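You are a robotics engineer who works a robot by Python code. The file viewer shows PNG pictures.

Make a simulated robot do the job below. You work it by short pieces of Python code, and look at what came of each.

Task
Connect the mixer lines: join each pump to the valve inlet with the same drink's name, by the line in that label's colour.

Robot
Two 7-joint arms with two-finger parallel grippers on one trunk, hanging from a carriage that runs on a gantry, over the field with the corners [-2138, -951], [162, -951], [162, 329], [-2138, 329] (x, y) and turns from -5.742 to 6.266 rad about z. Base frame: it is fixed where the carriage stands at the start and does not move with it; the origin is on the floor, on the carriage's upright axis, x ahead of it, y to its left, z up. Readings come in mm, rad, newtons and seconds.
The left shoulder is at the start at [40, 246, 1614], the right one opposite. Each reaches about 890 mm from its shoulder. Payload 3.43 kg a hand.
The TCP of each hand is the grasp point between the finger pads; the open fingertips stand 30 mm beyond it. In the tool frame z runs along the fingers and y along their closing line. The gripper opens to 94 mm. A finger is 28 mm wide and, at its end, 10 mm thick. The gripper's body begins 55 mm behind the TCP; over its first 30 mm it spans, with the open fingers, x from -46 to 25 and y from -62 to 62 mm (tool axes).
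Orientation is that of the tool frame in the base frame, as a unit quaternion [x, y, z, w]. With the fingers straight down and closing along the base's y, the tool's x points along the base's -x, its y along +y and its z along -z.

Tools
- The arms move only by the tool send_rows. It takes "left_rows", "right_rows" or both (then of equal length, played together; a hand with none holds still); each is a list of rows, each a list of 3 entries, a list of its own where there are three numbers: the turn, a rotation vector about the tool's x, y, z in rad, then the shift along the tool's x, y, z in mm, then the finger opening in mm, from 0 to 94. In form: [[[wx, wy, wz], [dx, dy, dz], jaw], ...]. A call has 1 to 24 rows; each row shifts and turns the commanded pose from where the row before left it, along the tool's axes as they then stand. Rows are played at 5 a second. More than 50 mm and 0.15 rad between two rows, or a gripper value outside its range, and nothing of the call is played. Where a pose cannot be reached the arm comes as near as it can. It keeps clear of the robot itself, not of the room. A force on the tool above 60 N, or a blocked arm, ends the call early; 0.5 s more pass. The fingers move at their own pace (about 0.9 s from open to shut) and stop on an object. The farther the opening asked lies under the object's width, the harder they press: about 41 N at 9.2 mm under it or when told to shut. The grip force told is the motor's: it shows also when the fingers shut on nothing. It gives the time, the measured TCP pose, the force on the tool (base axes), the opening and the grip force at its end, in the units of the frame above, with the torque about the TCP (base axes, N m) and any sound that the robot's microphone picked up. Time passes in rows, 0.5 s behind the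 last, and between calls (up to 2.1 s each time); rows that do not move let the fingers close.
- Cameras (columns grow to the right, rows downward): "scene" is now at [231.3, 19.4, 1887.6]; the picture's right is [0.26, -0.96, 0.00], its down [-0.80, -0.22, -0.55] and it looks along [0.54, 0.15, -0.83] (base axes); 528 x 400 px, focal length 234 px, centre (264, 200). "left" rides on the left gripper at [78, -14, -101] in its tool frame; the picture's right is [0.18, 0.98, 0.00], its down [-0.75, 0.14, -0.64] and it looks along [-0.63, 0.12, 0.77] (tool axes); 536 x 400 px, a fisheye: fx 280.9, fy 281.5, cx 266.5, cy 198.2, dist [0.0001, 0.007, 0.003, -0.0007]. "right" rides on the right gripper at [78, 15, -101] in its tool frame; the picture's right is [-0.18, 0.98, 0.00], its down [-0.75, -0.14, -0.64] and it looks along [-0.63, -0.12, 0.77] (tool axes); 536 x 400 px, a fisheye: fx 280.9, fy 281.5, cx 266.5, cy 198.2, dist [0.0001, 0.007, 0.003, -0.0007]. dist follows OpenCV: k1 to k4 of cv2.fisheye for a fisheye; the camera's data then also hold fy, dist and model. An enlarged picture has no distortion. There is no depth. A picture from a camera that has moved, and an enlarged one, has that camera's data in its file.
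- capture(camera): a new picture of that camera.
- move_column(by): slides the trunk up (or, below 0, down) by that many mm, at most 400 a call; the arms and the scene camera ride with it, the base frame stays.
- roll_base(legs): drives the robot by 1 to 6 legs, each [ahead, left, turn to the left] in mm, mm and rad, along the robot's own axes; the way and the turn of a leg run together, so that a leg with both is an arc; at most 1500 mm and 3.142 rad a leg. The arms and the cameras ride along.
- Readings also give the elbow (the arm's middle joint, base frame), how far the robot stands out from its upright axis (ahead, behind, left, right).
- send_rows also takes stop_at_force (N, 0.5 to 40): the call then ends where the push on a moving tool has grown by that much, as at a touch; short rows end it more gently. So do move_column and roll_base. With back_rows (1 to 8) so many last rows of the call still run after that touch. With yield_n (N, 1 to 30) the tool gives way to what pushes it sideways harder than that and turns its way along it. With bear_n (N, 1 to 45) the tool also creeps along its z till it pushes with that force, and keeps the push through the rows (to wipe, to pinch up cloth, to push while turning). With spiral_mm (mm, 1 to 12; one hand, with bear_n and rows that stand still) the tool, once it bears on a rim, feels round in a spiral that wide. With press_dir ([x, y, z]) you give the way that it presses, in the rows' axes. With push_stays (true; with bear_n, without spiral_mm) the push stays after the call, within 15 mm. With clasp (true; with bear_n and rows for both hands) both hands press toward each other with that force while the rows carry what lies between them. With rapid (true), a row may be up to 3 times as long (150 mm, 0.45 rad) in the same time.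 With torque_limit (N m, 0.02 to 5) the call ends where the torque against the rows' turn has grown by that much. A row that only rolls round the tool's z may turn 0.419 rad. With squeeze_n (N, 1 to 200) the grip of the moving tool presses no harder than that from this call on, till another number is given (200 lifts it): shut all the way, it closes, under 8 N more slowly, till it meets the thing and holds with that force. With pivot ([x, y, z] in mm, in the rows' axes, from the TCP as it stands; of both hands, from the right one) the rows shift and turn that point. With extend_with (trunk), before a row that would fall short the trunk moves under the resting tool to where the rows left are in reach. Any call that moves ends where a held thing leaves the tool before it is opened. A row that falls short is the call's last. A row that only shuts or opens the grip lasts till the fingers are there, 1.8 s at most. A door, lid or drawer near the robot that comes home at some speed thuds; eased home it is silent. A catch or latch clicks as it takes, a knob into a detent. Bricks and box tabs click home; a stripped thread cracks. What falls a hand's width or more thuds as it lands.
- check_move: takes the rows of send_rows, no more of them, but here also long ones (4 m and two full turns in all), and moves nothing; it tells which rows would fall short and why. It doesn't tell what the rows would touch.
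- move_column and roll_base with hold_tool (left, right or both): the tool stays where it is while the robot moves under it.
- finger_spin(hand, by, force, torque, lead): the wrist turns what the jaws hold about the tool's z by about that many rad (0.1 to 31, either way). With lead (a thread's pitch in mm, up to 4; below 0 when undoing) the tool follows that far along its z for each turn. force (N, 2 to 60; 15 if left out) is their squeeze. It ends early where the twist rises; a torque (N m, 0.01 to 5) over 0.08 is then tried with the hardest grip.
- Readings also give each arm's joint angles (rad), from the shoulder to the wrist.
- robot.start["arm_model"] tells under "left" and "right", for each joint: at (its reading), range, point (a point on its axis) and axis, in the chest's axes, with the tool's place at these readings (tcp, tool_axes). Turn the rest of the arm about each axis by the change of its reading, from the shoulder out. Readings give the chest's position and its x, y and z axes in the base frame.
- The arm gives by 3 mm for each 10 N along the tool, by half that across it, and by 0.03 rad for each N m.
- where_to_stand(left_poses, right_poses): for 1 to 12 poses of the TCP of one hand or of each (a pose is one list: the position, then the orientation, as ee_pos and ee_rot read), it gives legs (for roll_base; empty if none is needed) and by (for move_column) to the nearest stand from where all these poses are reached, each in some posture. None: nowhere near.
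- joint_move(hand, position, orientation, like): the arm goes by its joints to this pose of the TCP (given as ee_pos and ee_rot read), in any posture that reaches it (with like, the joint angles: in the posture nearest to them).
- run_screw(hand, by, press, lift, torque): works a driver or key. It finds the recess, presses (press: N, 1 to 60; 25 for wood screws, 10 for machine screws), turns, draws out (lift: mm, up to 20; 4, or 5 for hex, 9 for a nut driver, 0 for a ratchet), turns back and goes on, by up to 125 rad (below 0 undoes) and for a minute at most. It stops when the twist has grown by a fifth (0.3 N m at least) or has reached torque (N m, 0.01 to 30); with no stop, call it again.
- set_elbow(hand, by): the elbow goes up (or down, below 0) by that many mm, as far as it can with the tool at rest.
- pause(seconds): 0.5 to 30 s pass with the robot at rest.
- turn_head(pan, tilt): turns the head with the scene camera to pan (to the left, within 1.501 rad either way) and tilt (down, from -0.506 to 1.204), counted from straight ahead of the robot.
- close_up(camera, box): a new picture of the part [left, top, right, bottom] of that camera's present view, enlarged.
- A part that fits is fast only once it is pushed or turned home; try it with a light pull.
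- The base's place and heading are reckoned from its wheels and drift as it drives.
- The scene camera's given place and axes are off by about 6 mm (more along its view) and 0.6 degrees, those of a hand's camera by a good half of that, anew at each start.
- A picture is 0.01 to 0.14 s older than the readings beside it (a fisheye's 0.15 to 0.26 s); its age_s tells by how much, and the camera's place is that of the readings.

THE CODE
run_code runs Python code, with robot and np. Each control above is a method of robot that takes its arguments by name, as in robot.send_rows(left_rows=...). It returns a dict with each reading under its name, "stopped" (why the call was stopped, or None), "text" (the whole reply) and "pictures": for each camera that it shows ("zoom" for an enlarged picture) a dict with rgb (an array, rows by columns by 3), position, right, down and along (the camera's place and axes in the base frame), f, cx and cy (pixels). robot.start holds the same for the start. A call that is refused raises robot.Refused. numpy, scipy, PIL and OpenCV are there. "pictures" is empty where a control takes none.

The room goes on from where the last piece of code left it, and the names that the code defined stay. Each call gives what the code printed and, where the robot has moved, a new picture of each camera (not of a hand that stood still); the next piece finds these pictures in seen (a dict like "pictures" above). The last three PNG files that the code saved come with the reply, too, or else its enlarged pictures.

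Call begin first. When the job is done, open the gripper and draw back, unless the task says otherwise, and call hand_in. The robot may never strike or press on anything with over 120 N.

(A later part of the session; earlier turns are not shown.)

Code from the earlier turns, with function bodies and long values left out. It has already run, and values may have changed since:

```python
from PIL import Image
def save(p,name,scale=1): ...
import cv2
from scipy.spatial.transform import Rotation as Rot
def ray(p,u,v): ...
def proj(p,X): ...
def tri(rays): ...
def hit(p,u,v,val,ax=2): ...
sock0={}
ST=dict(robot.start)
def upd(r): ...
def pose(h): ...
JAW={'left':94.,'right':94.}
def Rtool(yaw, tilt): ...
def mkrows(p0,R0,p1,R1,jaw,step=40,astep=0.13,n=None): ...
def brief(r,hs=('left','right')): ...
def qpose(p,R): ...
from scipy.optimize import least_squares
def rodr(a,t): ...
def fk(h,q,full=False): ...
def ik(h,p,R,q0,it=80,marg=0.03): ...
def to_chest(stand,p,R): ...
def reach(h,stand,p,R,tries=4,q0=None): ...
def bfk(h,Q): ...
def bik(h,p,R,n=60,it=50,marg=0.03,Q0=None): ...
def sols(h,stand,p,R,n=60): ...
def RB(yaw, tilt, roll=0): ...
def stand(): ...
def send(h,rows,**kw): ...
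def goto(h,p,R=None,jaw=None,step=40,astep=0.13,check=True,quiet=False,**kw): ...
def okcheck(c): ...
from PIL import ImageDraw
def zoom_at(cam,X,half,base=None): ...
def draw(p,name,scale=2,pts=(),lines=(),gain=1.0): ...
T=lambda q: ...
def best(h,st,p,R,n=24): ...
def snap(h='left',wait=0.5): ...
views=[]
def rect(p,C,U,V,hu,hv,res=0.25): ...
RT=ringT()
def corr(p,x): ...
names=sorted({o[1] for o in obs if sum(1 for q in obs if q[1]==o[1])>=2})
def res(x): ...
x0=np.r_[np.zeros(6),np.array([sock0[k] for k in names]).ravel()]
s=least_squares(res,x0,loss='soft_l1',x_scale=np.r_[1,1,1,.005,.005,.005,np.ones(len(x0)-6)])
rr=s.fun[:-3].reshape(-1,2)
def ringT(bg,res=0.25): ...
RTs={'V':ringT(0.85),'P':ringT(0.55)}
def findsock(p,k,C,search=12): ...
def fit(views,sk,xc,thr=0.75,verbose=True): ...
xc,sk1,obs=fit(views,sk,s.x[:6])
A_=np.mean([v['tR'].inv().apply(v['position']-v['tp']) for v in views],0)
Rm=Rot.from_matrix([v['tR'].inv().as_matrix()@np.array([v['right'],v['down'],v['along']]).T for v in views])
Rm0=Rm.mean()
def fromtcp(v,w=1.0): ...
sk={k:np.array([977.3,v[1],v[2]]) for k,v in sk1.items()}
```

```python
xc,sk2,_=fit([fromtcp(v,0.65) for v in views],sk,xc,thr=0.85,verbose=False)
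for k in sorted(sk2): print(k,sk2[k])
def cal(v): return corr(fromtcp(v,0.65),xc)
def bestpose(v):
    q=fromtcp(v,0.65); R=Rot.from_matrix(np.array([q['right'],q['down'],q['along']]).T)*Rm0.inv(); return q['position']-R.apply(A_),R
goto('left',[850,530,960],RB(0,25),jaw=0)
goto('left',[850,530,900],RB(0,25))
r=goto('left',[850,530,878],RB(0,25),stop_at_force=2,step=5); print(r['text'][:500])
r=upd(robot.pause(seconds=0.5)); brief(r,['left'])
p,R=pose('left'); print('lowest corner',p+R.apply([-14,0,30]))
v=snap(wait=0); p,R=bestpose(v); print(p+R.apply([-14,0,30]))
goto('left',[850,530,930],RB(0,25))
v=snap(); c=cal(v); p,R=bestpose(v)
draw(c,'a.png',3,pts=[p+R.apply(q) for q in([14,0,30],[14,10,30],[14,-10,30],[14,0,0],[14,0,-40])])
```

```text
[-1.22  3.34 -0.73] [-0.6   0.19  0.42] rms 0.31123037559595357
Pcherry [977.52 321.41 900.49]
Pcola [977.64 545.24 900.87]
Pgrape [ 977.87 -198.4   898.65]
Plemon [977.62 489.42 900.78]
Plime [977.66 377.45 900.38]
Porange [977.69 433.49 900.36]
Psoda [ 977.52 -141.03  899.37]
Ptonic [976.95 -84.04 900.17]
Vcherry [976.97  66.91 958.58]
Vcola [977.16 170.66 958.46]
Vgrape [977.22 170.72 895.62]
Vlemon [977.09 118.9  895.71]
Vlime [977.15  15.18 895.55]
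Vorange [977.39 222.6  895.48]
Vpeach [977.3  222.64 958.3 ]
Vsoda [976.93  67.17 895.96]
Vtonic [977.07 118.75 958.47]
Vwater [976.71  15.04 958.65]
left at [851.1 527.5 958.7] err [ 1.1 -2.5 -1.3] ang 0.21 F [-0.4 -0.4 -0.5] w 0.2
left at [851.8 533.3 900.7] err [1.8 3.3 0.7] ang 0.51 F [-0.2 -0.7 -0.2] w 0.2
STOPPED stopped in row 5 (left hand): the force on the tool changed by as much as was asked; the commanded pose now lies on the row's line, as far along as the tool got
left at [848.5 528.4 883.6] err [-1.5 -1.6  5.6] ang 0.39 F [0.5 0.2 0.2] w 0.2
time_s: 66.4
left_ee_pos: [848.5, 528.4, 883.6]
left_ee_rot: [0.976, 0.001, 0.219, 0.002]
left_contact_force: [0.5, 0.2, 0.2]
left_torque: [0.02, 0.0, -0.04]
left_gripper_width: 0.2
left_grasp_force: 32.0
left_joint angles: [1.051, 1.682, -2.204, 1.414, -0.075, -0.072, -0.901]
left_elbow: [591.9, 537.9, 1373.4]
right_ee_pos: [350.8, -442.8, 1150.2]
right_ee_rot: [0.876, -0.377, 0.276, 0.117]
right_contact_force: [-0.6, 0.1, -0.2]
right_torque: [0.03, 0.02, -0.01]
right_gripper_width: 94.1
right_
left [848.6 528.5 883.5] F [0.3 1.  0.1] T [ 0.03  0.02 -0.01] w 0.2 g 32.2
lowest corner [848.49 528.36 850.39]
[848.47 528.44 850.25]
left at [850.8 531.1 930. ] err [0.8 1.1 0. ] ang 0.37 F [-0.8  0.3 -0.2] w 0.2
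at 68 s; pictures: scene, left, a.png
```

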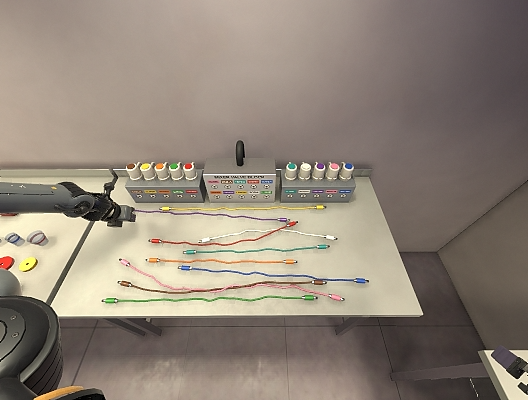

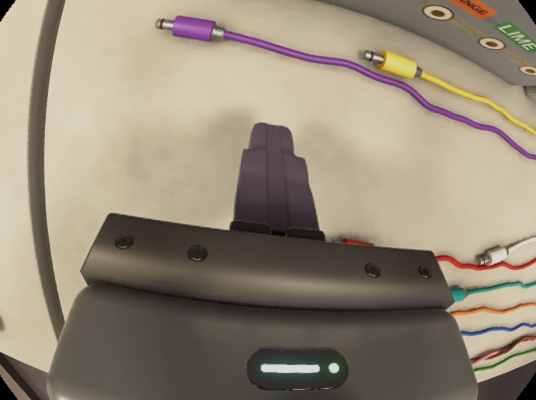

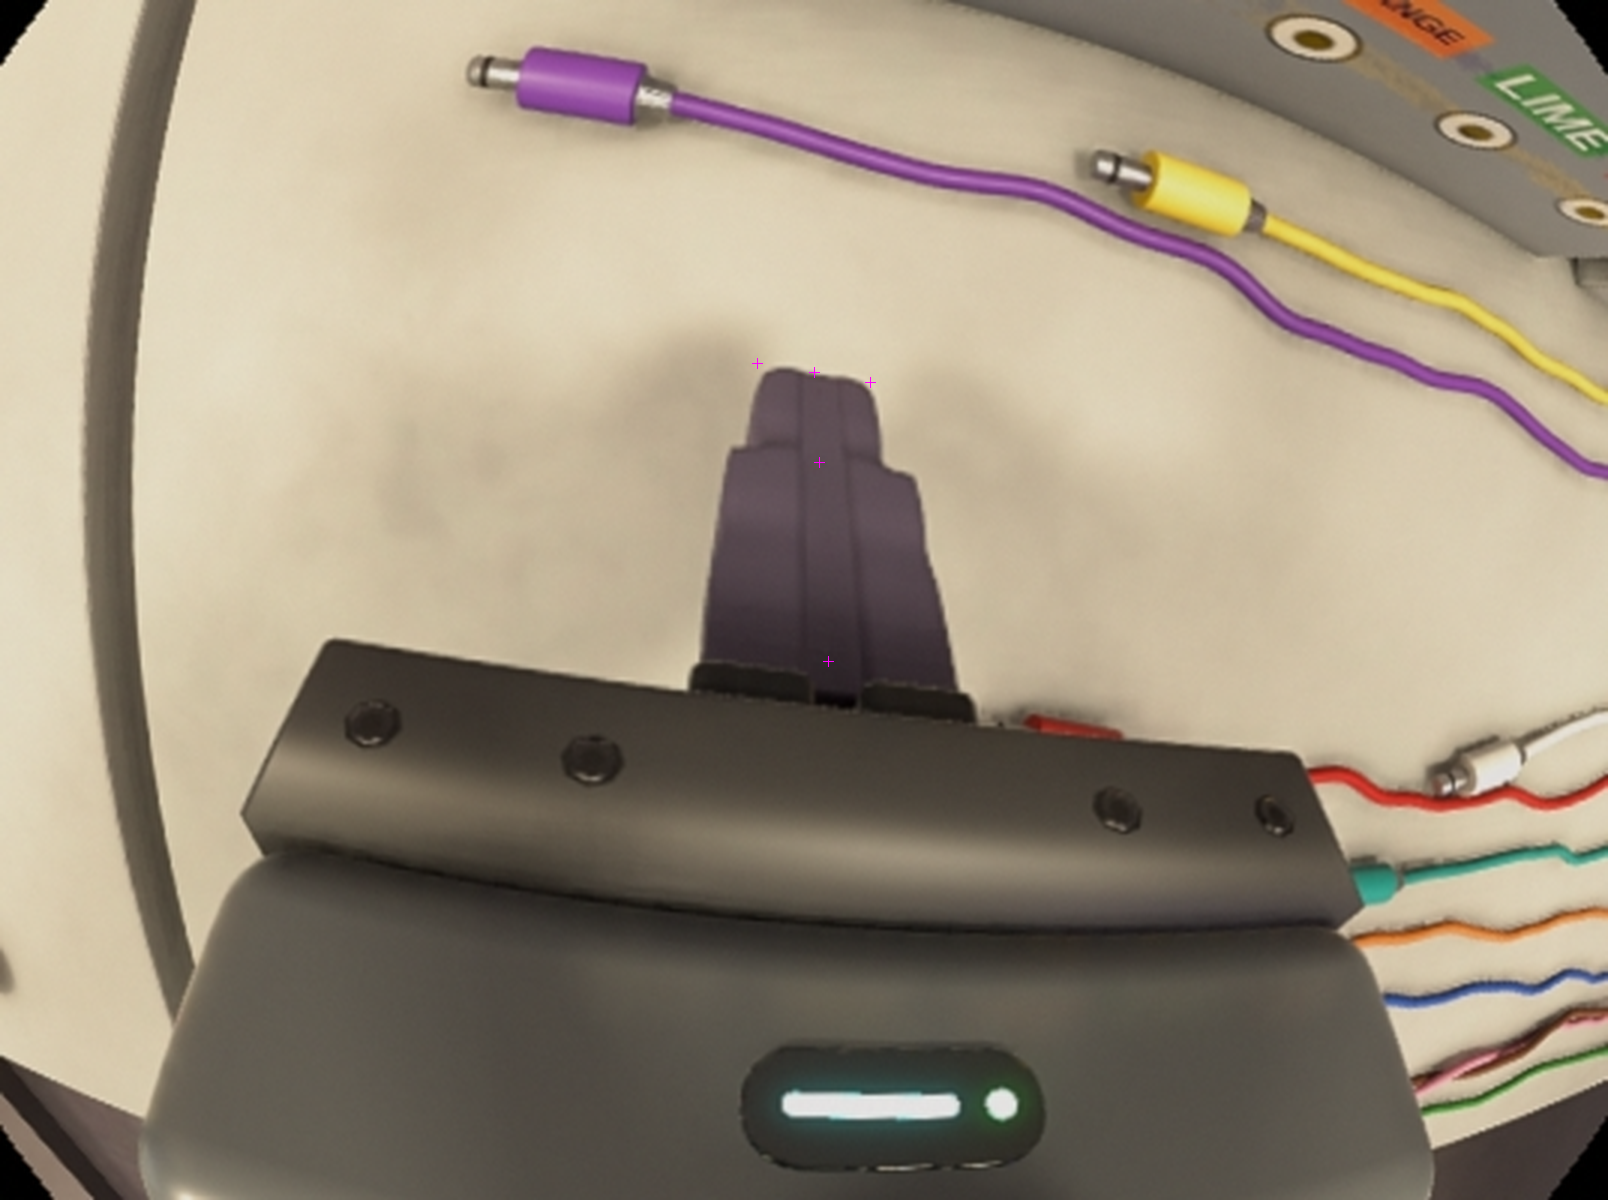

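```python
CMD={}
def resync(h):
    CMD[h]=pose(h)
for h in('left','right'): resync(h)
def goto(h,p,R=None,jaw=None,step=40,astep=0.13,check=True,quiet=False,K=0.3,**kw):
    p0,R0=CMD[h]; p=np.array(p,float)
    if R is None: R=R0
    if jaw is not None: JAW[h]=jaw
    rows=mkrows(p0,R0,p,R,JAW[h],step,astep); st=None
    for i in range(0,len(rows),24):
        ch=rows[i:i+24]
        if check:
            c=robot.check_move(**{h+'_rows':ch})
            if not okcheck(c):
                if i: resync(h)
                raise RuntimeError('check: '+c['text'])
        r=send(h,ch,**kw); st=r.get('stopped')
        if st: print('STOPPED',st); break
    p1,R1=pose(h)
    if st or np.linalg.norm(p1-p)>8: resync(h)
    else: CMD[h]=(p+K*(p1-p),R*Rot.from_rotvec(K*(R.inv()*R1).as_rotvec()))
    if not quiet: print(h,'at',p1,'err',p1-p,'ang',round(float(np.degrees((R1.inv()*R).magnitude())),2),'F',np.array(r[h+'_contact_force']),'w',r[h+'_gripper_width'])
    for l in r['text'].split('\n'):
        if any(w in l for w in('sound','click','thud','heard','short')): print('   >>',l)
    return r
def topview(c,C,half=45,res=0.2,yaw=0,grid=10,name=None):
    # picture up = heading yaw, picture right = heading yaw-90
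    f=np.array([np.cos(np.radians(yaw)),np.sin(np.radians(yaw)),0]); rt=np.array([f[1],-f[0],0])
    im=rect(c,C,rt,-f,half,half,res); I=Image.fromarray(im); d=ImageDraw.Draw(I); n=im.shape[0]
    if grid:
        for g in np.arange(-(half//grid)*grid,half+1,grid):
            for g2 in np.arange(-(half//grid)*grid,half+1,grid):
                u=(g+half)/res; v=(g2+half)/res; k=6 if (g==0 and g2==0) else 2
                d.line([(u-k,v),(u+k,v)],fill=(0,160,255)); d.line([(u,v-k),(u,v+k)],fill=(0,160,255))
    if name: I.save(name)
    return I
def mont(ims,name,cols=3):
    ims=[Image.fromarray(i) if isinstance(i,np.ndarray) else i for i in ims]
    w=max(i.width for i in ims);h=max(i.height for i in ims); cols=min(cols,len(ims)); M=Image.new('RGB',(w*cols,h*((len(ims)+cols-1)//cols)))
    for k,i in enumerate(ims): M.paste(i,(w*(k%cols),h*(k//cols)))
    M.save(name)
def blob(c,C,rgb=None,half=35,res=0.25,tol=0.09):
    im=rect(c,C,[0,-1,0],[-1,0,0],half,half,res).astype(float); n=im.shape[0]
    im=cv2.GaussianBlur(im,(0,0),1); ch=im/(im.sum(2,keepdims=True)+1e-6)
    ref=np.array(rgb,float)/sum(rgb); bg=np.median(ch.reshape(-1,3),0)
    dref=np.linalg.norm(ch-ref,axis=2); dbg=np.linalg.norm(ch-bg,axis=2)
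    m=((dref<dbg)&(dref<0.8*np.linalg.norm(ref-bg))).astype(np.uint8)
    m=cv2.morphologyEx(m,cv2.MORPH_CLOSE,cv2.getStructuringElement(cv2.MORPH_ELLIPSE,(int(3/res)|1,)*2))
    m=cv2.morphologyEx(m,cv2.MORPH_OPEN,cv2.getStructuringElement(cv2.MORPH_ELLIPSE,(int(10/res)|1,)*2))
    k,lab,stt,cen=cv2.connectedComponentsWithStats(m)
    if k<2: return None
    i=1+np.argmin(np.linalg.norm(cen[1:]-n/2,axis=1)); vv,uu=np.nonzero(lab==i)
    XY=np.c_[C[0]-(vv*res-half),C[1]-(uu*res-half)]
    (cx,cy),(w,hh),a=cv2.minAreaRect(XY.astype(np.float32))
    if w<hh: w,hh,a=hh,w,a+90
    return np.array([*XY.mean(0),C[2]]),a%180,w,hh
vv=views[7:]+[v]
for nm,C,rgb in(('purple',[934,593,860],(160,70,175)),('yellow',[940,440,860],(240,205,60))):
    rays=[]
    for w in vv:
        c=cal(w); b=blob(c,np.array(C,float),rgb); print(nm,b)
        if b and 24<b[2]<40 and b[3]<26: rays.append(ray(c,*proj(c,b[0])[0]))
    print(tri(rays))
mont([topview(cal(vv[3]),[940,440,860]),topview(cal(v),[934,593,860])],'a.png')
```

```text
purple (array([937.32, 595.9 , 860.  ]), 85.60128784179688, 29.547325134277344, 15.109209060668945)
purple (array([937.62, 595.52, 860.  ]), 85.15599822998047, 28.617755889892578, 15.410860061645508)
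purple None
purple (array([937.68, 594.03, 860.  ]), 85.60128784179688, 27.265605926513672, 14.533987998962402)
purple (array([937.14, 592.86, 860.  ]), 85.42607879638672, 27.522071838378906, 15.331021308898926)
(array([936.2 , 592.27, 863.76]), [0.42951222766427, 0.41782383613969587, 0.8904447899950186, 0.38138692984928524])
yellow None
yellow None
yellow None
yellow (array([942.67, 430.88, 860.  ]), 0.0, 16.25, 11.25)
yellow None
Traceback (most recent call last):
  File "code24", line 64, in <module>
    print(tri(rays))
          ~~~^^^^^^
  File "code3", line 28, in tri
    X=np.linalg.solve(A,b)
numpy.linalg.LinAlgError: Singular matrix
at 68 s; pictures: none, as the robot has not moved
```

```python
mont([topview(cal(w),[940,440,860],half=35) for w in vv[:4]]+[topview(cal(w),[936,593,860],half=35) for w in (vv[0],vv[1],vv[3],vv[4])],'a.png',4)
for w in vv: print(cal(w)['position'])
```

```text
[ 849.41  394.18 1072.83]
[ 835.78  417.01 1095.73]
[ 852.21  518.87 1093.81]
[ 902.98  485.24 1078.04]
[ 874.66  545.99 1055.51]
at 68 s; pictures: a.png
```

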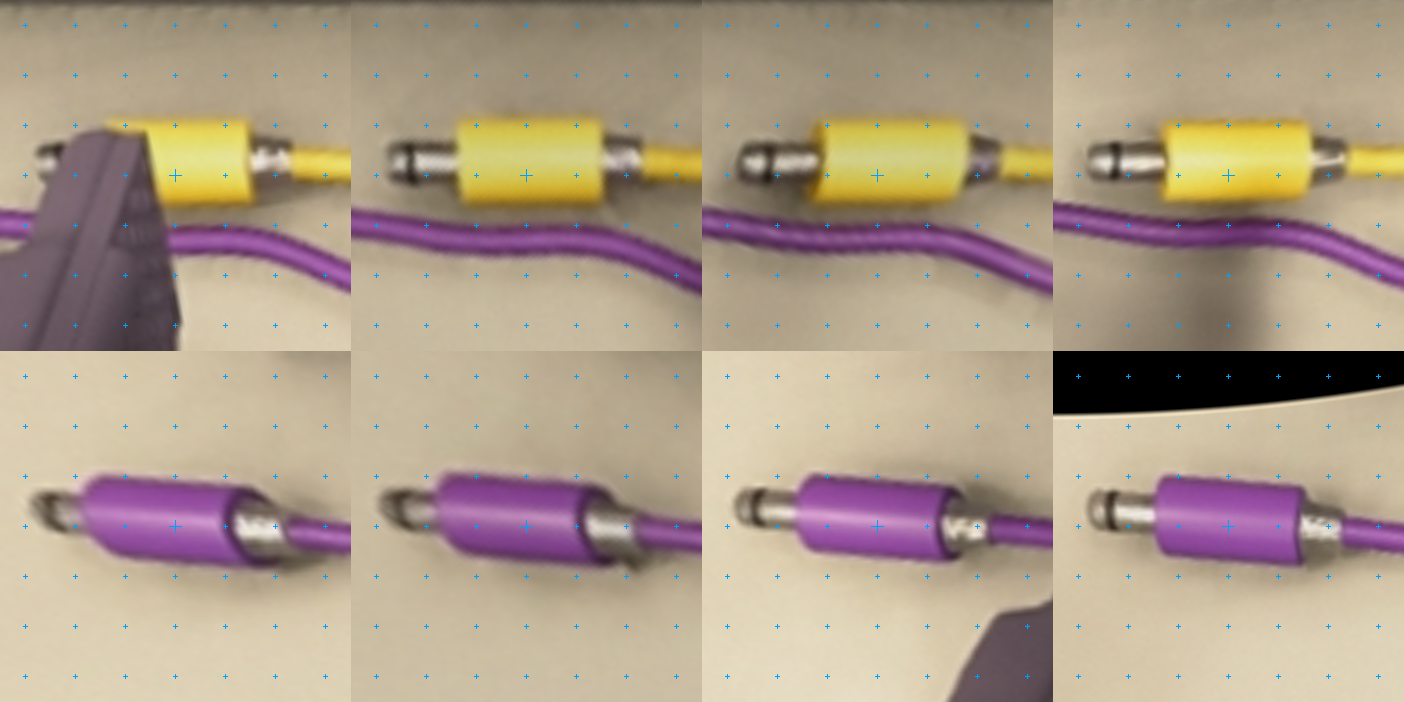

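```python
ZT=851.; ZP=858.5
SK={k:v.copy() for k,v in sk2.items()}
for k,y in(('Ptonic',-84.0),('Psoda',-140.0),('Pgrape',-196.),('Ppeach',-252.),('Pwater',-308.)): SK[k]=np.array([977.2,y,900.3])
def park():
    p,R=CMD['left']; s=stand()
    if p[2]<1000: goto('left',[min(p[0],900),p[1],1020],quiet=True)
    goto('left',[720,s[1]+560,1200],RB(0,25),quiet=True)
xs=np.zeros(6)
def scenemap(name='map.png',res=1.0,fitit=True,x=(500,1000),y=(-420,700)):
    global xs,ZS
    b=robot.capture(camera='scene')['pictures']['scene']; ZS=[]
    for C in([900,450,860],[900,130,860],[900,-200,860],[660,450,860],[660,130,860],[660,-200,860]):
        ZS.append(zoom_at('scene',C,68 if C[0]>800 else 82,b))
    if fitit:
        ob=[]
        for z in ZS[:3]:
            for k,C in SK.items():
                f=findsock(corr(z,xs),k,C,search=18)
                if f and f[1]>0.85: ob.append((z,C,f[0]))
        if len(ob)>=3:
            s=least_squares(lambda x:np.concatenate([proj(corr(z,x),C)[0]-uv for z,C,uv in ob]+[x[:3]/8,x[3:]/0.012]),xs,loss='soft_l1',x_scale=[1,1,1,.002,.002,.002]); xs=s.x
            print('scene fit',len(ob),xs[:3],np.degrees(xs[3:]),np.sqrt((s.fun**2).mean()))
    C=[(x[0]+x[1])/2,(y[0]+y[1])/2,856]; hu=(y[1]-y[0])/2; hv=(x[1]-x[0])/2
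    M=rect(corr(b,xs),C,[0,-1,0],[-1,0,0],hu,hv,res)
    for z in ZS[::-1]:
        zz=corr(z,xs); im=rect(zz,C,[0,-1,0],[-1,0,0],hu,hv,res); zz['rgb']=np.full_like(z['rgb'],255); m=rect(zz,C,[0,-1,0],[-1,0,0],hu,hv,res)[...,0]>254
        m=cv2.erode(m.astype(np.uint8),np.ones((5,5)))>0; M[m]=im[m]
    I=Image.fromarray(M); d=ImageDraw.Draw(I)
    for X in range(int(np.ceil(x[0]/100))*100,x[1]+1,100):
        for Y in range(int(np.ceil(y[0]/100))*100,y[1]+1,100):
            u=(y[1]-Y)/res; v=(x[1]-X)/res; d.line([(u-3,v),(u+3,v)],fill=(0,0,0)); d.line([(u,v-3),(u,v+3)],fill=(0,0,0))
            if X==int(np.ceil(x[0]/100))*100: d.text((u+2,v-14),str(Y),fill=(0,0,255))
        d.text((2,(x[1]-X)/res+2),str(X),fill=(0,0,255))
    I.save(name); return M
park(); upd(robot.pause(seconds=0.5)); M=scenemap()
```

```text
scene fit 30 [0.53 1.47 6.97] [ 0.28  0.22 -0.09] 0.1722624623108686
at 72 s; pictures: scene, left, map.png
```

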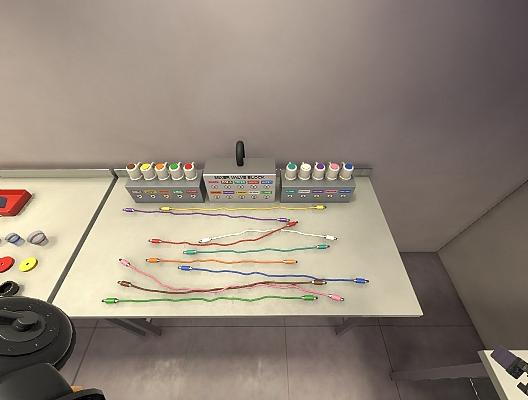

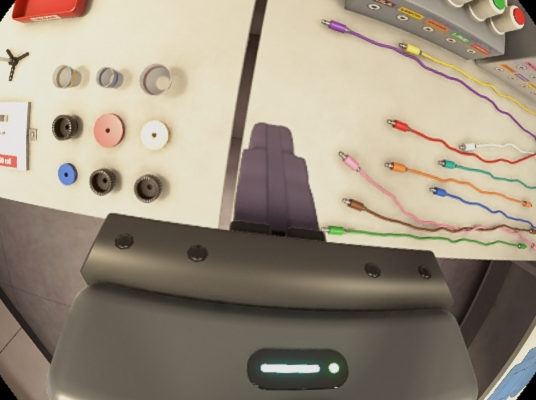

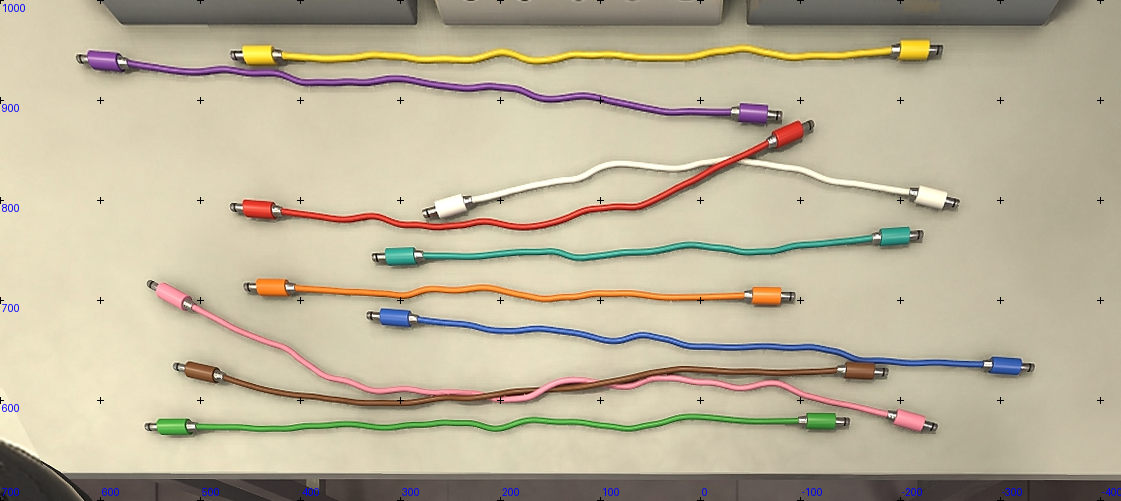

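```python
c=cal(v); p,R=bestpose(v)
def intool(c,p,R,u,vv,ax,val):
    o,d=ray(c,u,vv); o=R.inv().apply(o-p); d=R.inv().apply(d); return o+d*(val-o[ax])/d[ax]
for q in[(330,640),(1298,755),(243,815),(1365,908),(821,378),(826,460),(835,690),(732,450),(915,478),(703,662),(957,692)]:
    print(q,intool(c,p,R,q[0]/3-1/3,q[1]/3-1/3,0,25 if q[1]>635 and not 690<q[0]<1000 else 14))
def handpts(w):
    P=[]
    for s in(1,-1):
        for x in(14,-14):
            P+=[(x,s*w/2,30),(x,s*(w/2+10),30),(x,s*(w/2+16),0),(x,s*(w/2+22),-45),(x,s*(w/2+22),-55)]
        for x in(25,-25): P+=[(x,s*57,-55),(x,s*57,-110)]
        P+=[(-46,s*25,-57),(-46,s*25,-100)]
    for y in(-34,8): P+=[(102,y,-117),(90,y,-99),(68,y,-110)]
    return np.array(P,float)
def low_pose(G,R,w,clear=0.7,ref=(-14,0,30)):
    # TCP so that tool point ref is over G(x,y) and the lowest finger corner is 'clear' above the table
    q=R.apply(handpts(w)); o=R.apply(ref); return np.array([G[0]-o[0],G[1]-o[1],ZT-0.7+clear-q[:,2].min()])
for yaw,tilt,roll in[(60,45,0),(60,50,0),(55,45,0),(50,40,0),(60,45,-5),(45,40,0)]:
    R=RB(yaw,tilt,roll); P=low_pose([942,395],R,18); q=P+R.apply(handpts(18)); i=q[:,0].argmax()
    print(yaw,tilt,roll,P,'max x',q[i],handpts(18)[i],best('left',stand(),P,R)[1])
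```

```text
(330, 640) [ 25.   -45.74 -56.87]
(1298, 755) [ 25.    46.4  -57.14]
(243, 815) [ 25.   -45.84 -75.17]
(1365, 908) [ 25.    46.48 -75.46]
(821, 378) [14.    0.92 28.51]
(826, 460) [14.    0.91  1.25]
(835, 690) [ 14.     0.47 -43.85]
(732, 450) [ 14.   -12.73   0.08]
(915, 478) [14.   14.16  0.27]
(703, 662) [ 14.   -13.3  -42.22]
(957, 692) [ 14.    14.02 -42.09]
60 45 0 [936.34 385.2  882.11] max x [975.1  338.33 938.68] [ 25.  57. -55.] 0.6973890415210502
60 50 0 [935.01 382.89 881.01] max x [971.34 331.82 935.51] [ 25.  57. -55.] 0.673898527502768
55 45 0 [935.51 385.73 882.11] max x [970.03 335.66 938.68] [ 25.  57. -55.] 0.7820957787368807
50 40 0 [936.5  388.44 882.98] max x [970.34 399.22 869.  ] [14. 19. 30.] 0.7860370947550326
60 45 -5 [933.99 386.56 883.65] max x [968.29 342.26 944.97] [ 25.  57. -55.] 0.6965667571645395
45 40 0 [935.95 388.95 882.98] max x [970.6  396.73 869.  ] [14. 19. 30.] 0.8865724711154241
at 72 s; pictures: none, as the robot has not moved
```

```python
def handpts(w):
    P=[]
    for s in(1,-1):
        for x in(14,-14):
            P+=[(x,s*w/2,30),(x,s*(w/2+10),30),(x,s*(w/2+14),0),(x,s*(w/2+16),-45),(x,s*(w/2+16),-55)]
        for x in(25,-25): P+=[(x,s*47,-55),(x,s*47,-110)]
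        P+=[(-46,s*25,-57),(-46,s*25,-100)]
    for y in(-34,8): P+=[(102,y,-117),(90,y,-99),(68,y,-110)]
    return np.array(P,float)
YO=np.array([0,0.8,0])
def foot(I,C,half,res,yaw,P,R,w,col=(255,0,255)):
    d=ImageDraw.Draw(I); f=np.array([np.cos(np.radians(yaw)),np.sin(np.radians(yaw)),0]); rt=np.array([f[1],-f[0],0])
    for s in(1,-1):
        q=P+R.apply(np.array([(-14,s*w/2,30),(14,s*w/2,30),(14,s*(w/2+10),30),(-14,s*(w/2+10),30),(-14,s*w/2,30)])+YO)-np.array(C,float)
        d.line([((a@rt+half)/res,(half-a@f)/res) for a in q],fill=col)
    return I
R=RB(65,40); G=[932,545]; P=low_pose(G,R,20); print(P,(P+R.apply(handpts(20)))[:,0].max())
goto('left',[840,560,1030],R,jaw=20)
goto('left',P+[-25,-20,45],R)
v1=snap(); C=[G[0],G[1],854]
foot(topview(cal(v1),C,half=70,res=0.25),C,70,0.25,0,P,R,20).save('a.png')
```

```text
[928.38 537.24 882.98] 964.1319249651324
left at [ 840.1  560.1 1029.3] err [ 0.1  0.1 -0.7] ang 0.54 F [-0.1 -0.4  0.5] w 20.2
left at [902.9 517.5 927.2] err [-0.48  0.26 -0.78] ang 0.38 F [0.1 0.2 0.6] w 20.2
at 76 s; pictures: scene, left, a.png
```

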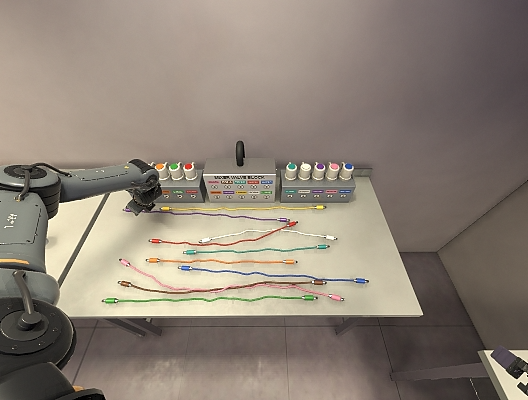

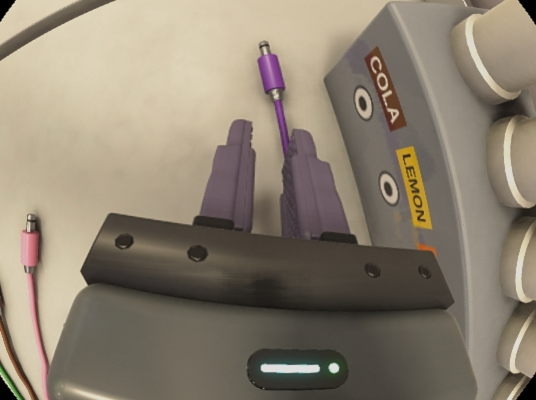

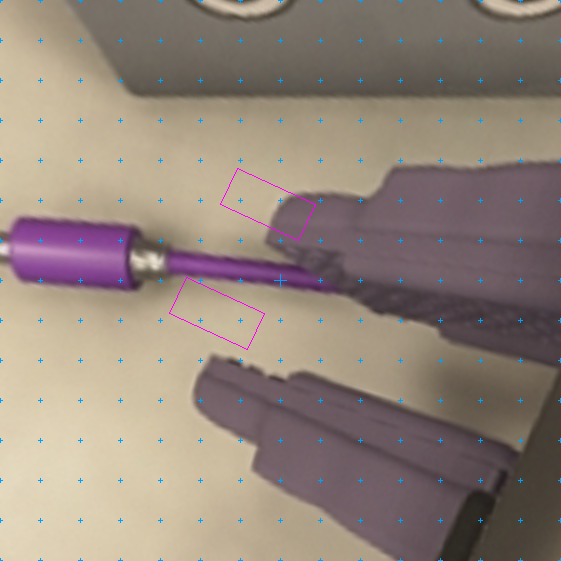

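```python
def grip(h,w,n=1,**kw):
    JAW[h]=w; r=send(h,[[[0,0,0],[0,0,0],float(w)]]*n,**kw)
    print('grip',r[h+'_gripper_width'],r[h+'_grasp_force'],'F',np.array(r[h+'_contact_force']),r.get('stopped') or ''); return r
G=[934,546]; P=low_pose(G,R,20)
goto('left',P+[0,0,15],R)
goto('left',P,R,step=5,stop_at_force=4)
grip('left',0,squeeze_n=20)
goto('left',P+[-10,0,20],R,step=15)
v1=snap(); save(v1,'a.png',1.5)
```

```text
left at [929.7 538.8 898. ] err [-0.68  0.56  0.02] ang 0.47 F [0.6 0.3 0.4] w 20.2
left at [929.4 537.5 882. ] err [-0.98 -0.74 -0.98] ang 0.53 F [-0.1  0.7 -0.2] w 20.2
grip 5.3 21.9 F [-0.1  0.7  0.2] 
left at [920.6 537.6 903. ] err [ 0.22 -0.64  0.02] ang 0.39 F [ 0.  -0.5 -0.1] w 5.3
at 81 s; pictures: scene, left, a.png
```

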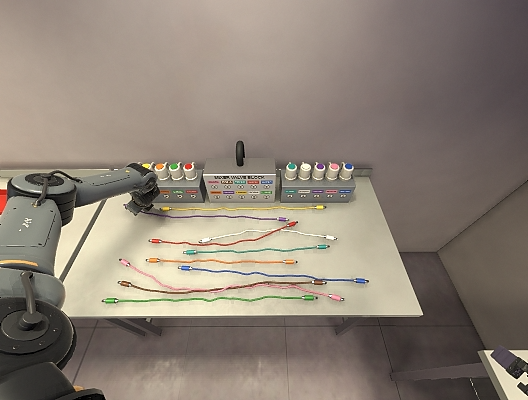

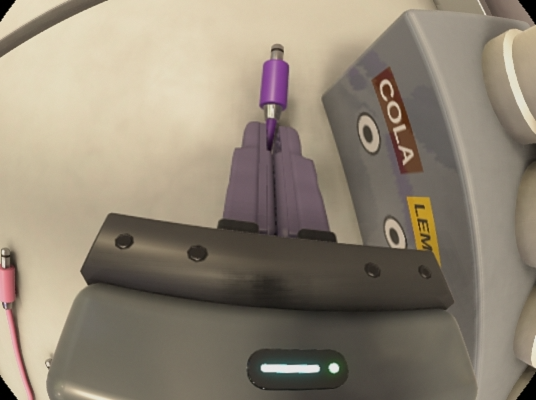

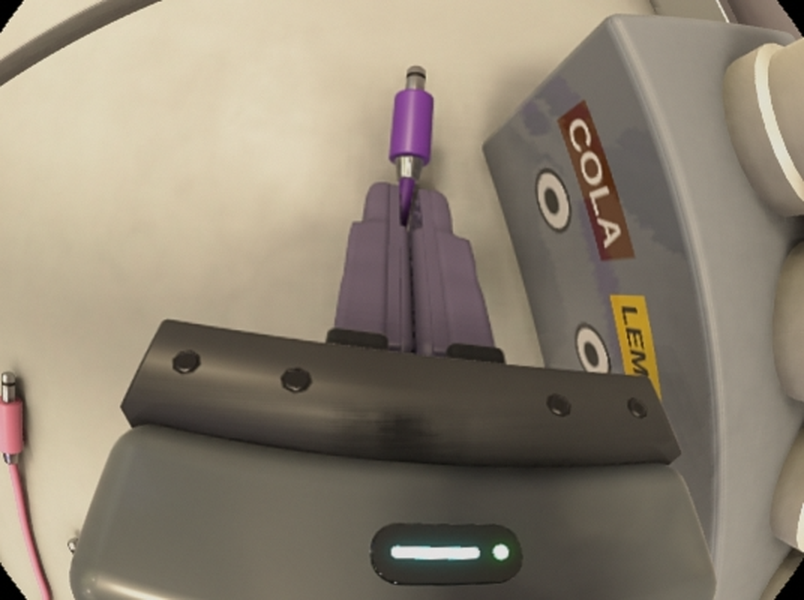

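```python
R=RB(75,40); P=low_pose([865,520],R,20,clear=2)
goto('left',P+[0,0,20],R,step=25)
goto('left',P,R,step=10)
grip('left',28)
goto('left',P+[0,0,60],R)
goto('left',[870,555,935],RB(75,25),jaw=50)
v1=snap(); c=cal(v1); b=blob(c,np.array([878,565,ZP]),(160,70,175)); print(b)
topview(c,b[0],half=50,name='a.png')
```

```text
left at [861.1 510.7 904.3] err [-1.68 -1.03  0.02] ang 0.14 F [-0.9  0.6  0.1] w 5.3
left at [864.1 511.1 883.3] err [ 1.32 -0.63 -0.98] ang 0.16 F [ 0.2  0.8 -0.2] w 5.3
grip 28.2 0.0 F [ 0.6  0.3 -0.8] 
left at [863.5 513.1 944.8] err [0.72 1.37 0.52] ang 0.13 F [-0.3 -0.1 -1.2] w 28.2
left at [870.  555.6 934.2] err [ 0.   0.6 -0.8] ang 0.53 F [1.  0.1 0.2] w 50.2
(array([873.24, 568.92, 858.5 ]), 83.21102905273438, 28.063737869262695, 14.735235214233398)
at 87 s; pictures: scene, left, a.png
```

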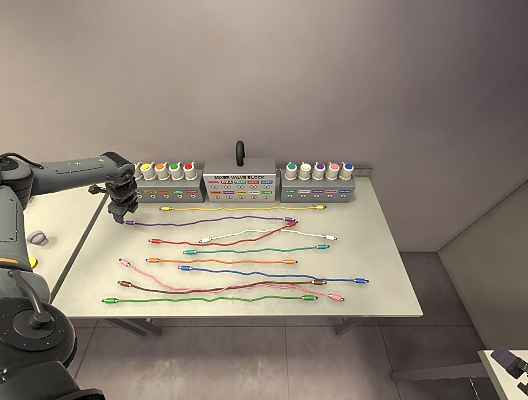

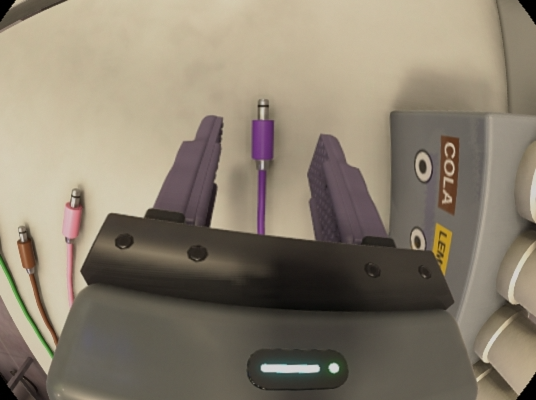

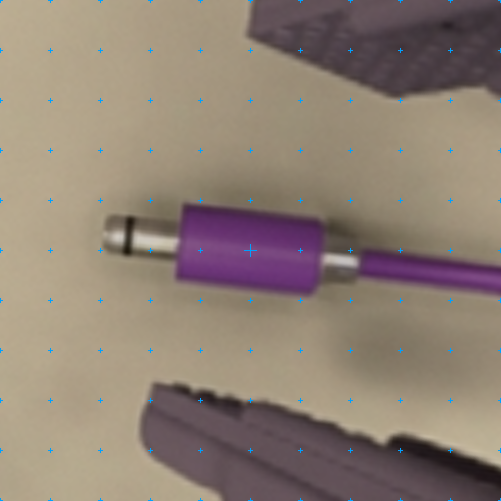

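```python
R=RB(62,45); G=[942,395]; P=low_pose(G,R,17); print(P,(P+R.apply(handpts(17)))[:,0].max())
goto('left',[880,450,960],R,jaw=50)
goto('left',P+[-25,-20,45],R)
v1=snap(); C=[G[0],G[1],854]
foot(topview(cal(v1),C,half=70,res=0.25),C,70,0.25,0,P,R,17).save('a.png')
```

```text
[936.69 385.01 882.11] 968.2280766858428
left at [882.4 449.6 959.4] err [ 2.4 -0.4 -0.6] ang 0.21 F [-0.2  0.2  0.1] w 50.2
left at [911.4 365.2 930. ] err [-0.29  0.19  2.89] ang 0.02 F [-0.2  0.8 -0.5] w 50.2
at 89 s; pictures: scene, left, a.png
```

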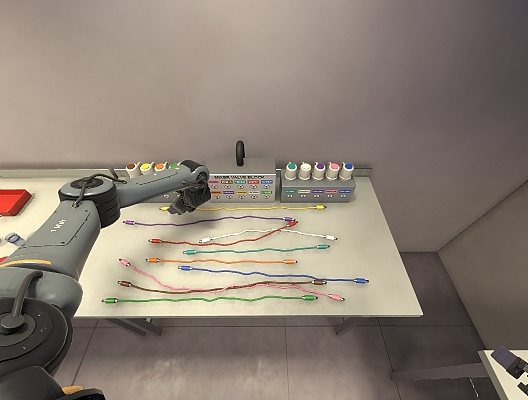

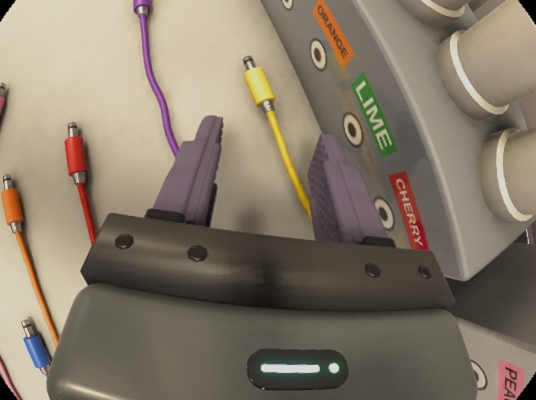

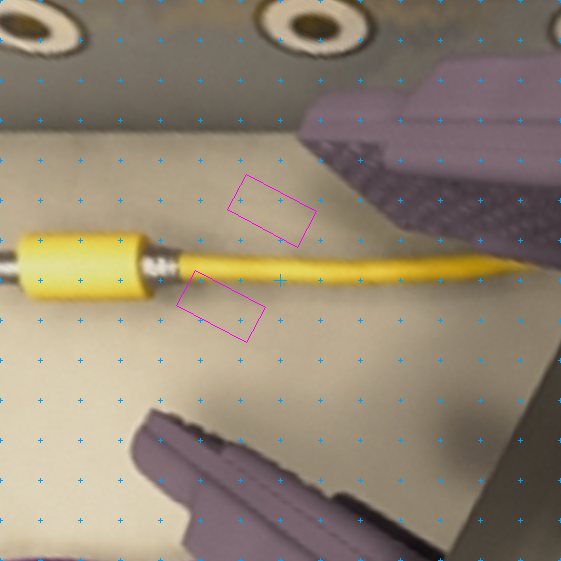

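```python
def cablemove(G,R,w,G2,R2,back,lift=20,wopen=26):
    P=low_pose(G,R,w)
    grip('left',w)
    goto('left',P+[0,0,18],R)
    r=goto('left',P,R,step=6,stop_at_force=4)
    r=grip('left',0,squeeze_n=20)
    if r['left_gripper_width']<2: print('MISSED'); grip('left',w); goto('left',P+[-10,0,40],R); return False
    goto('left',P+[-8,0,lift],R,step=15)
    P2=low_pose(G2,R2,wopen,clear=2)
    goto('left',P2+[0,0,lift],R2,step=25)
    goto('left',P2,R2,step=10)
    grip('left',wopen)
    goto('left',P2+[back,0,70],R2); return True
cablemove([943,390],R,17,[905,400],RB(85,35),-10)
R=RB(-60,45); G=[947,-160]; P=low_pose(G,R,16); print(P,(P+R.apply(handpts(16)))[:,0].max(),best('left',stand(),P,R))
goto('left',[830,150,1020],RB(10,35),jaw=40)
goto('left',P+[-35,20,45],R)
v1=snap(); C=[G[0],G[1],854]
foot(topview(cal(v1),C,half=70,res=0.25),C,70,0.25,0,P,R,16).save('a.png'); print(ST['left_joint angles'])
```

```text
grip 17.3 0.0 F [ 0.1  0.3 -0.2] 
left at [937.5 377.9 901.1] err [-0.19 -2.11  0.99] ang 0.02 F [ 0.1 -0.3 -0.6] w 17.3
left at [936.9 380.4 881.7] err [-0.79  0.39 -0.41] ang 0.1 F [0.5 0.2 0.4] w 17.3
grip 4.9 18.7 F [-0.8 -0.3 -0.3] 
left at [928.3 380.8 901.6] err [-1.39  0.79 -0.51] ang 0.1 F [-0.9 -0.5 -1. ] w 4.9
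left at [904.7 394.6 904. ] err [ 0.2   0.32 -0.9 ] ang 0.22 F [-0.5 -0.3 -0.2] w 4.9
left at [903.4 393.2 886.1] err [-1.1  -1.08  1.2 ] ang 0.4 F [-0.8  0.3  1. ] w 4.9
grip 26.1 0.1 F [-0.7  0.3  0.2] 
left at [896.2 395.9 953.2] err [ 1.7   1.62 -1.7 ] ang 0.27 F [-0.2 -0.1  0.6] w 26.1
[ 941.34 -150.2   882.11] 972.4879522047315 (None, -1)
left at [ 830.   148.4 1019.7] err [ 0.  -1.6 -0.3] ang 0.11 F [-0.2  0.1 -0.3] w 40.0
left at [ 908.2 -130.1  927.5] err [1.86 0.1  0.39] ang 0.35 F [ 0.2 -1.3  0.4] w 40.0
[1.257, 0.661, -1.979, 0.955, -0.162, -0.016, -1.382]
at 105 s; pictures: scene, left, a.png
```

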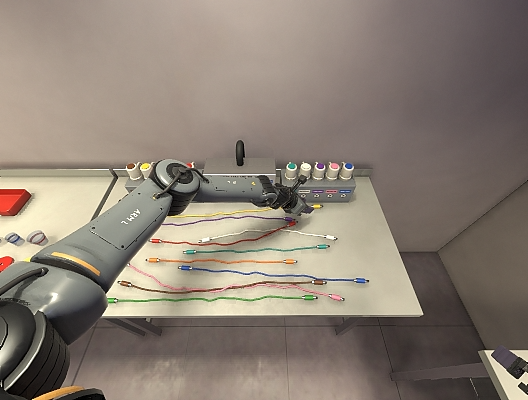

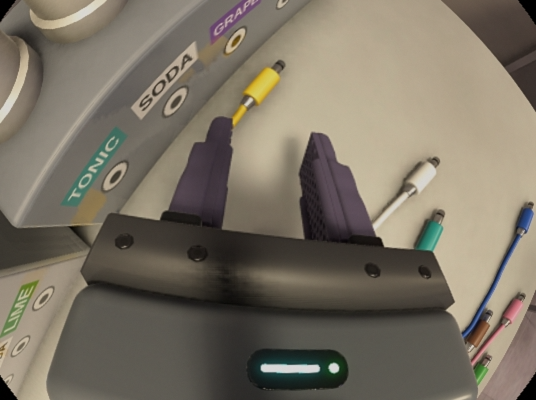

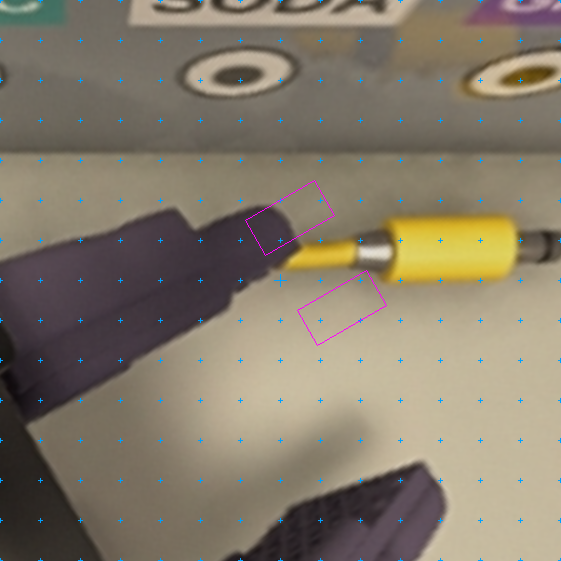

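```python
goto('left',[880,-40,940],R,jaw=70)
v1=snap(); C=[930,-70,854]
topview(cal(v1),C,half=110,res=0.3,name='a.png')
```

```text
left at [878.1 -41.5 939. ] err [-1.9 -1.5 -1. ] ang 0.23 F [0.1 0.4 0.2] w 69.8
at 107 s; pictures: scene, left, a.png
```

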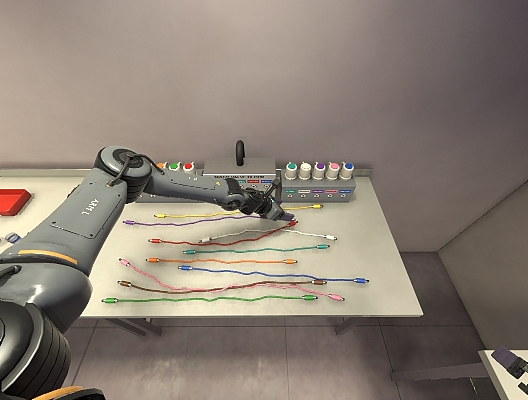

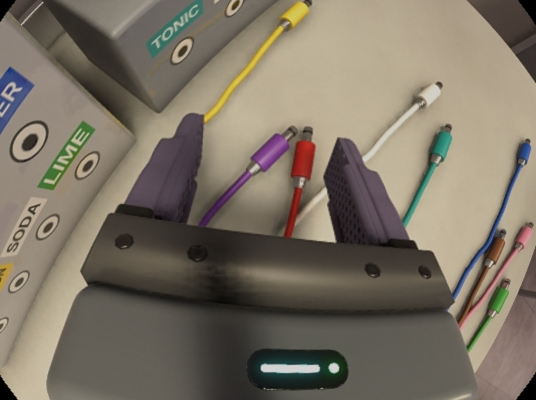

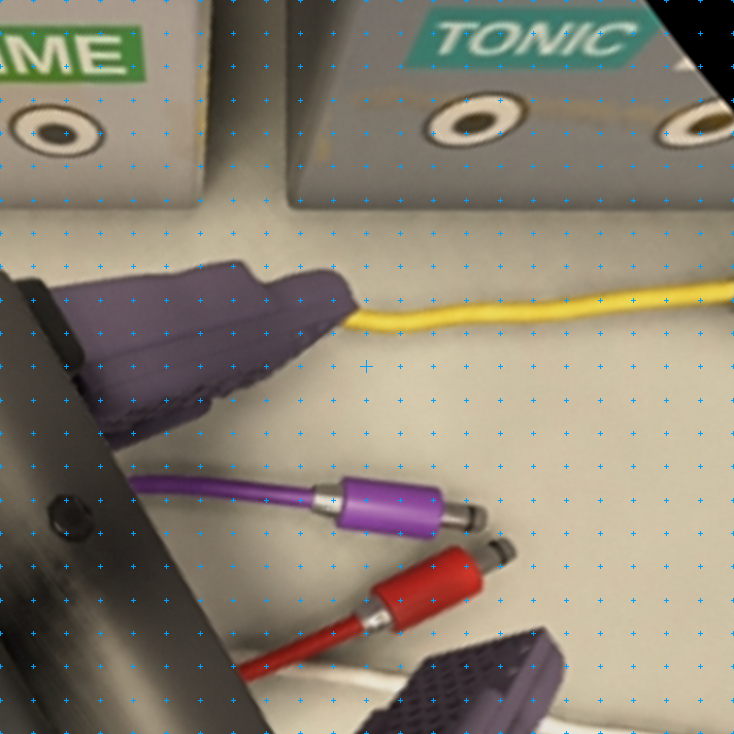

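```python
R=RB(-62,45); G=[943,-78]; P=low_pose(G,R,16); print(P,(P+R.apply(handpts(16)))[:,0].max(),best('left',stand(),P,R)[1])
R2=RB(-98,35); print(best('left',stand(),low_pose([922,-90],R2,20),R2)[1])
goto('left',P+[-25,10,45],R,jaw=16)
cablemove(G,R,16,[920,-90],R2,-10,wopen=20)
park(); upd(robot.pause(seconds=0.5)); M=scenemap()
```

```text
[937.69 -68.01 882.11] 969.2280766858428 0.7344509499958454
-1
left at [912.9 -58.4 926.6] err [ 0.21 -0.39 -0.51] ang 0.19 F [0.1 0.1 0.1] w 49.8
grip 25.1 0.0 F [ 0.   0.2 -0.5] 
left at [938.  -68.8 898.7] err [ 0.31 -0.79 -1.41] ang 0.2 F [ 0.7 -0.3  0.9] w 15.7
left at [937.  -68.3 881.8] err [-0.69 -0.29 -0.31] ang 0.2 F [-0.5 -0.6 -0.9] w 15.7
grip 4.6 33.5 F [-0.2 -0.2 -0.2] 
left at [929.2 -68.2 903.2] err [-0.49 -0.19  1.09] ang 0.19 F [ 0.4 -0.9 -1.1] w 5.2
left at [920.5 -82.6 906.5] err [-0.3   1.72  1.6 ] ang 3.19 F [-0.2 -0.1  0.2] w 5.2
   >> left hand out of reach, approached as far as the arm can: row 6 (row 6: the arm is stretched; short by 3.0 mm and 0.052 rad)
Traceback (most recent call last):
  File "code34", line 5, in <module>
    cablemove(G,R,16,[920,-90],R2,-10,wopen=20)
    ~~~~~~~~~^^^^^^^^^^^^^^^^^^^^^^^^^^^^^^^^^^
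  File "code32", line 12, in cablemove
    goto('left',P2,R2,step=10)
    ~~~~^^^^^^^^^^^^^^^^^^^^^^
  File "code24", line 17, in goto
    raise RuntimeError('check: '+c['text'])
RuntimeError: check: left hand would fall short: row 1, 2, 3 (row 1: the arm is stretched; short by 4.0 mm and 0.0 rad; the last pose is in reach with the trunk moved by -50.0 mm; with extend_with the robot looks for a place from which the rows are in reach)
at 115 s; pictures: scene, left
```

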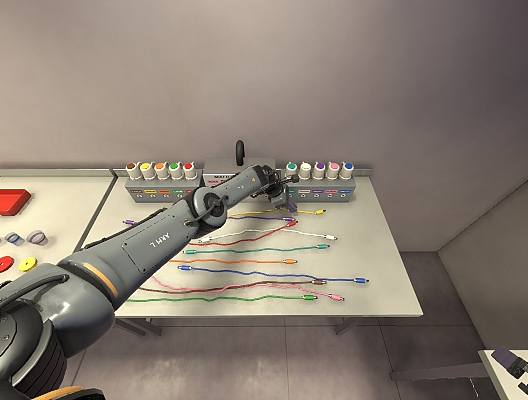

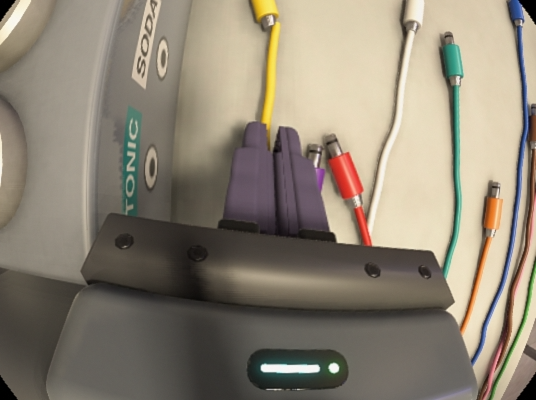

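```python
r=upd(robot.move_column(by=-50,hold_tool='left')); brief(r,['left']); resync('left'); resync('right')
R2=RB(-102,42); P2=low_pose([915,-88],R2,20,clear=2); print(best('left',stand(),P2,R2))
goto('left',P2+[0,0,20],R2,step=15); goto('left',P2,R2,step=10); grip('left',18,n=3,squeeze_n=200); goto('left',P2+[-5,10,70],R2)
park(); upd(robot.pause(seconds=0.5)); M=scenemap()
```

```text
left [920.2 -83.  906.9] F [ 0.  -0.4 -1. ] T [0.03 0.02 0.02] w 5.2 g 21.9
(array([ 1.19,  0.53, -2.18,  0.37,  0.01,  0.94, -1.76]), np.float64(0.33789052189091817))
left at [917.5 -80.6 899. ] err [ 0.49 -2.06 -4.96] ang 2.74 F [-14.3   1.5   6.3] w 5.2
STOPPED stopped in row 2 (left hand): the force on the tool passed its limit at 77 N (the readings are from after the stop); the commanded pose is now the measured one
left at [920.5 -80.2 887.2] err [ 3.49 -1.66  3.24] ang 4.59 F [-4.7  2.6 -0.6] w 5.2
grip 18.2 0.2 F [-0.4  0.8  0.2] 
left at [910.4 -68.2 954.7] err [-1.61  0.34  0.74] ang 0.88 F [-5.2  0.2 -1.7] w 18.2
scene fit 27 [0.87 1.24 6.85] [ 0.27  0.2  -0.09] 0.17211822875611896
at 128 s; hardest force stop 77 N; pictures: scene, right, left, map.png
```

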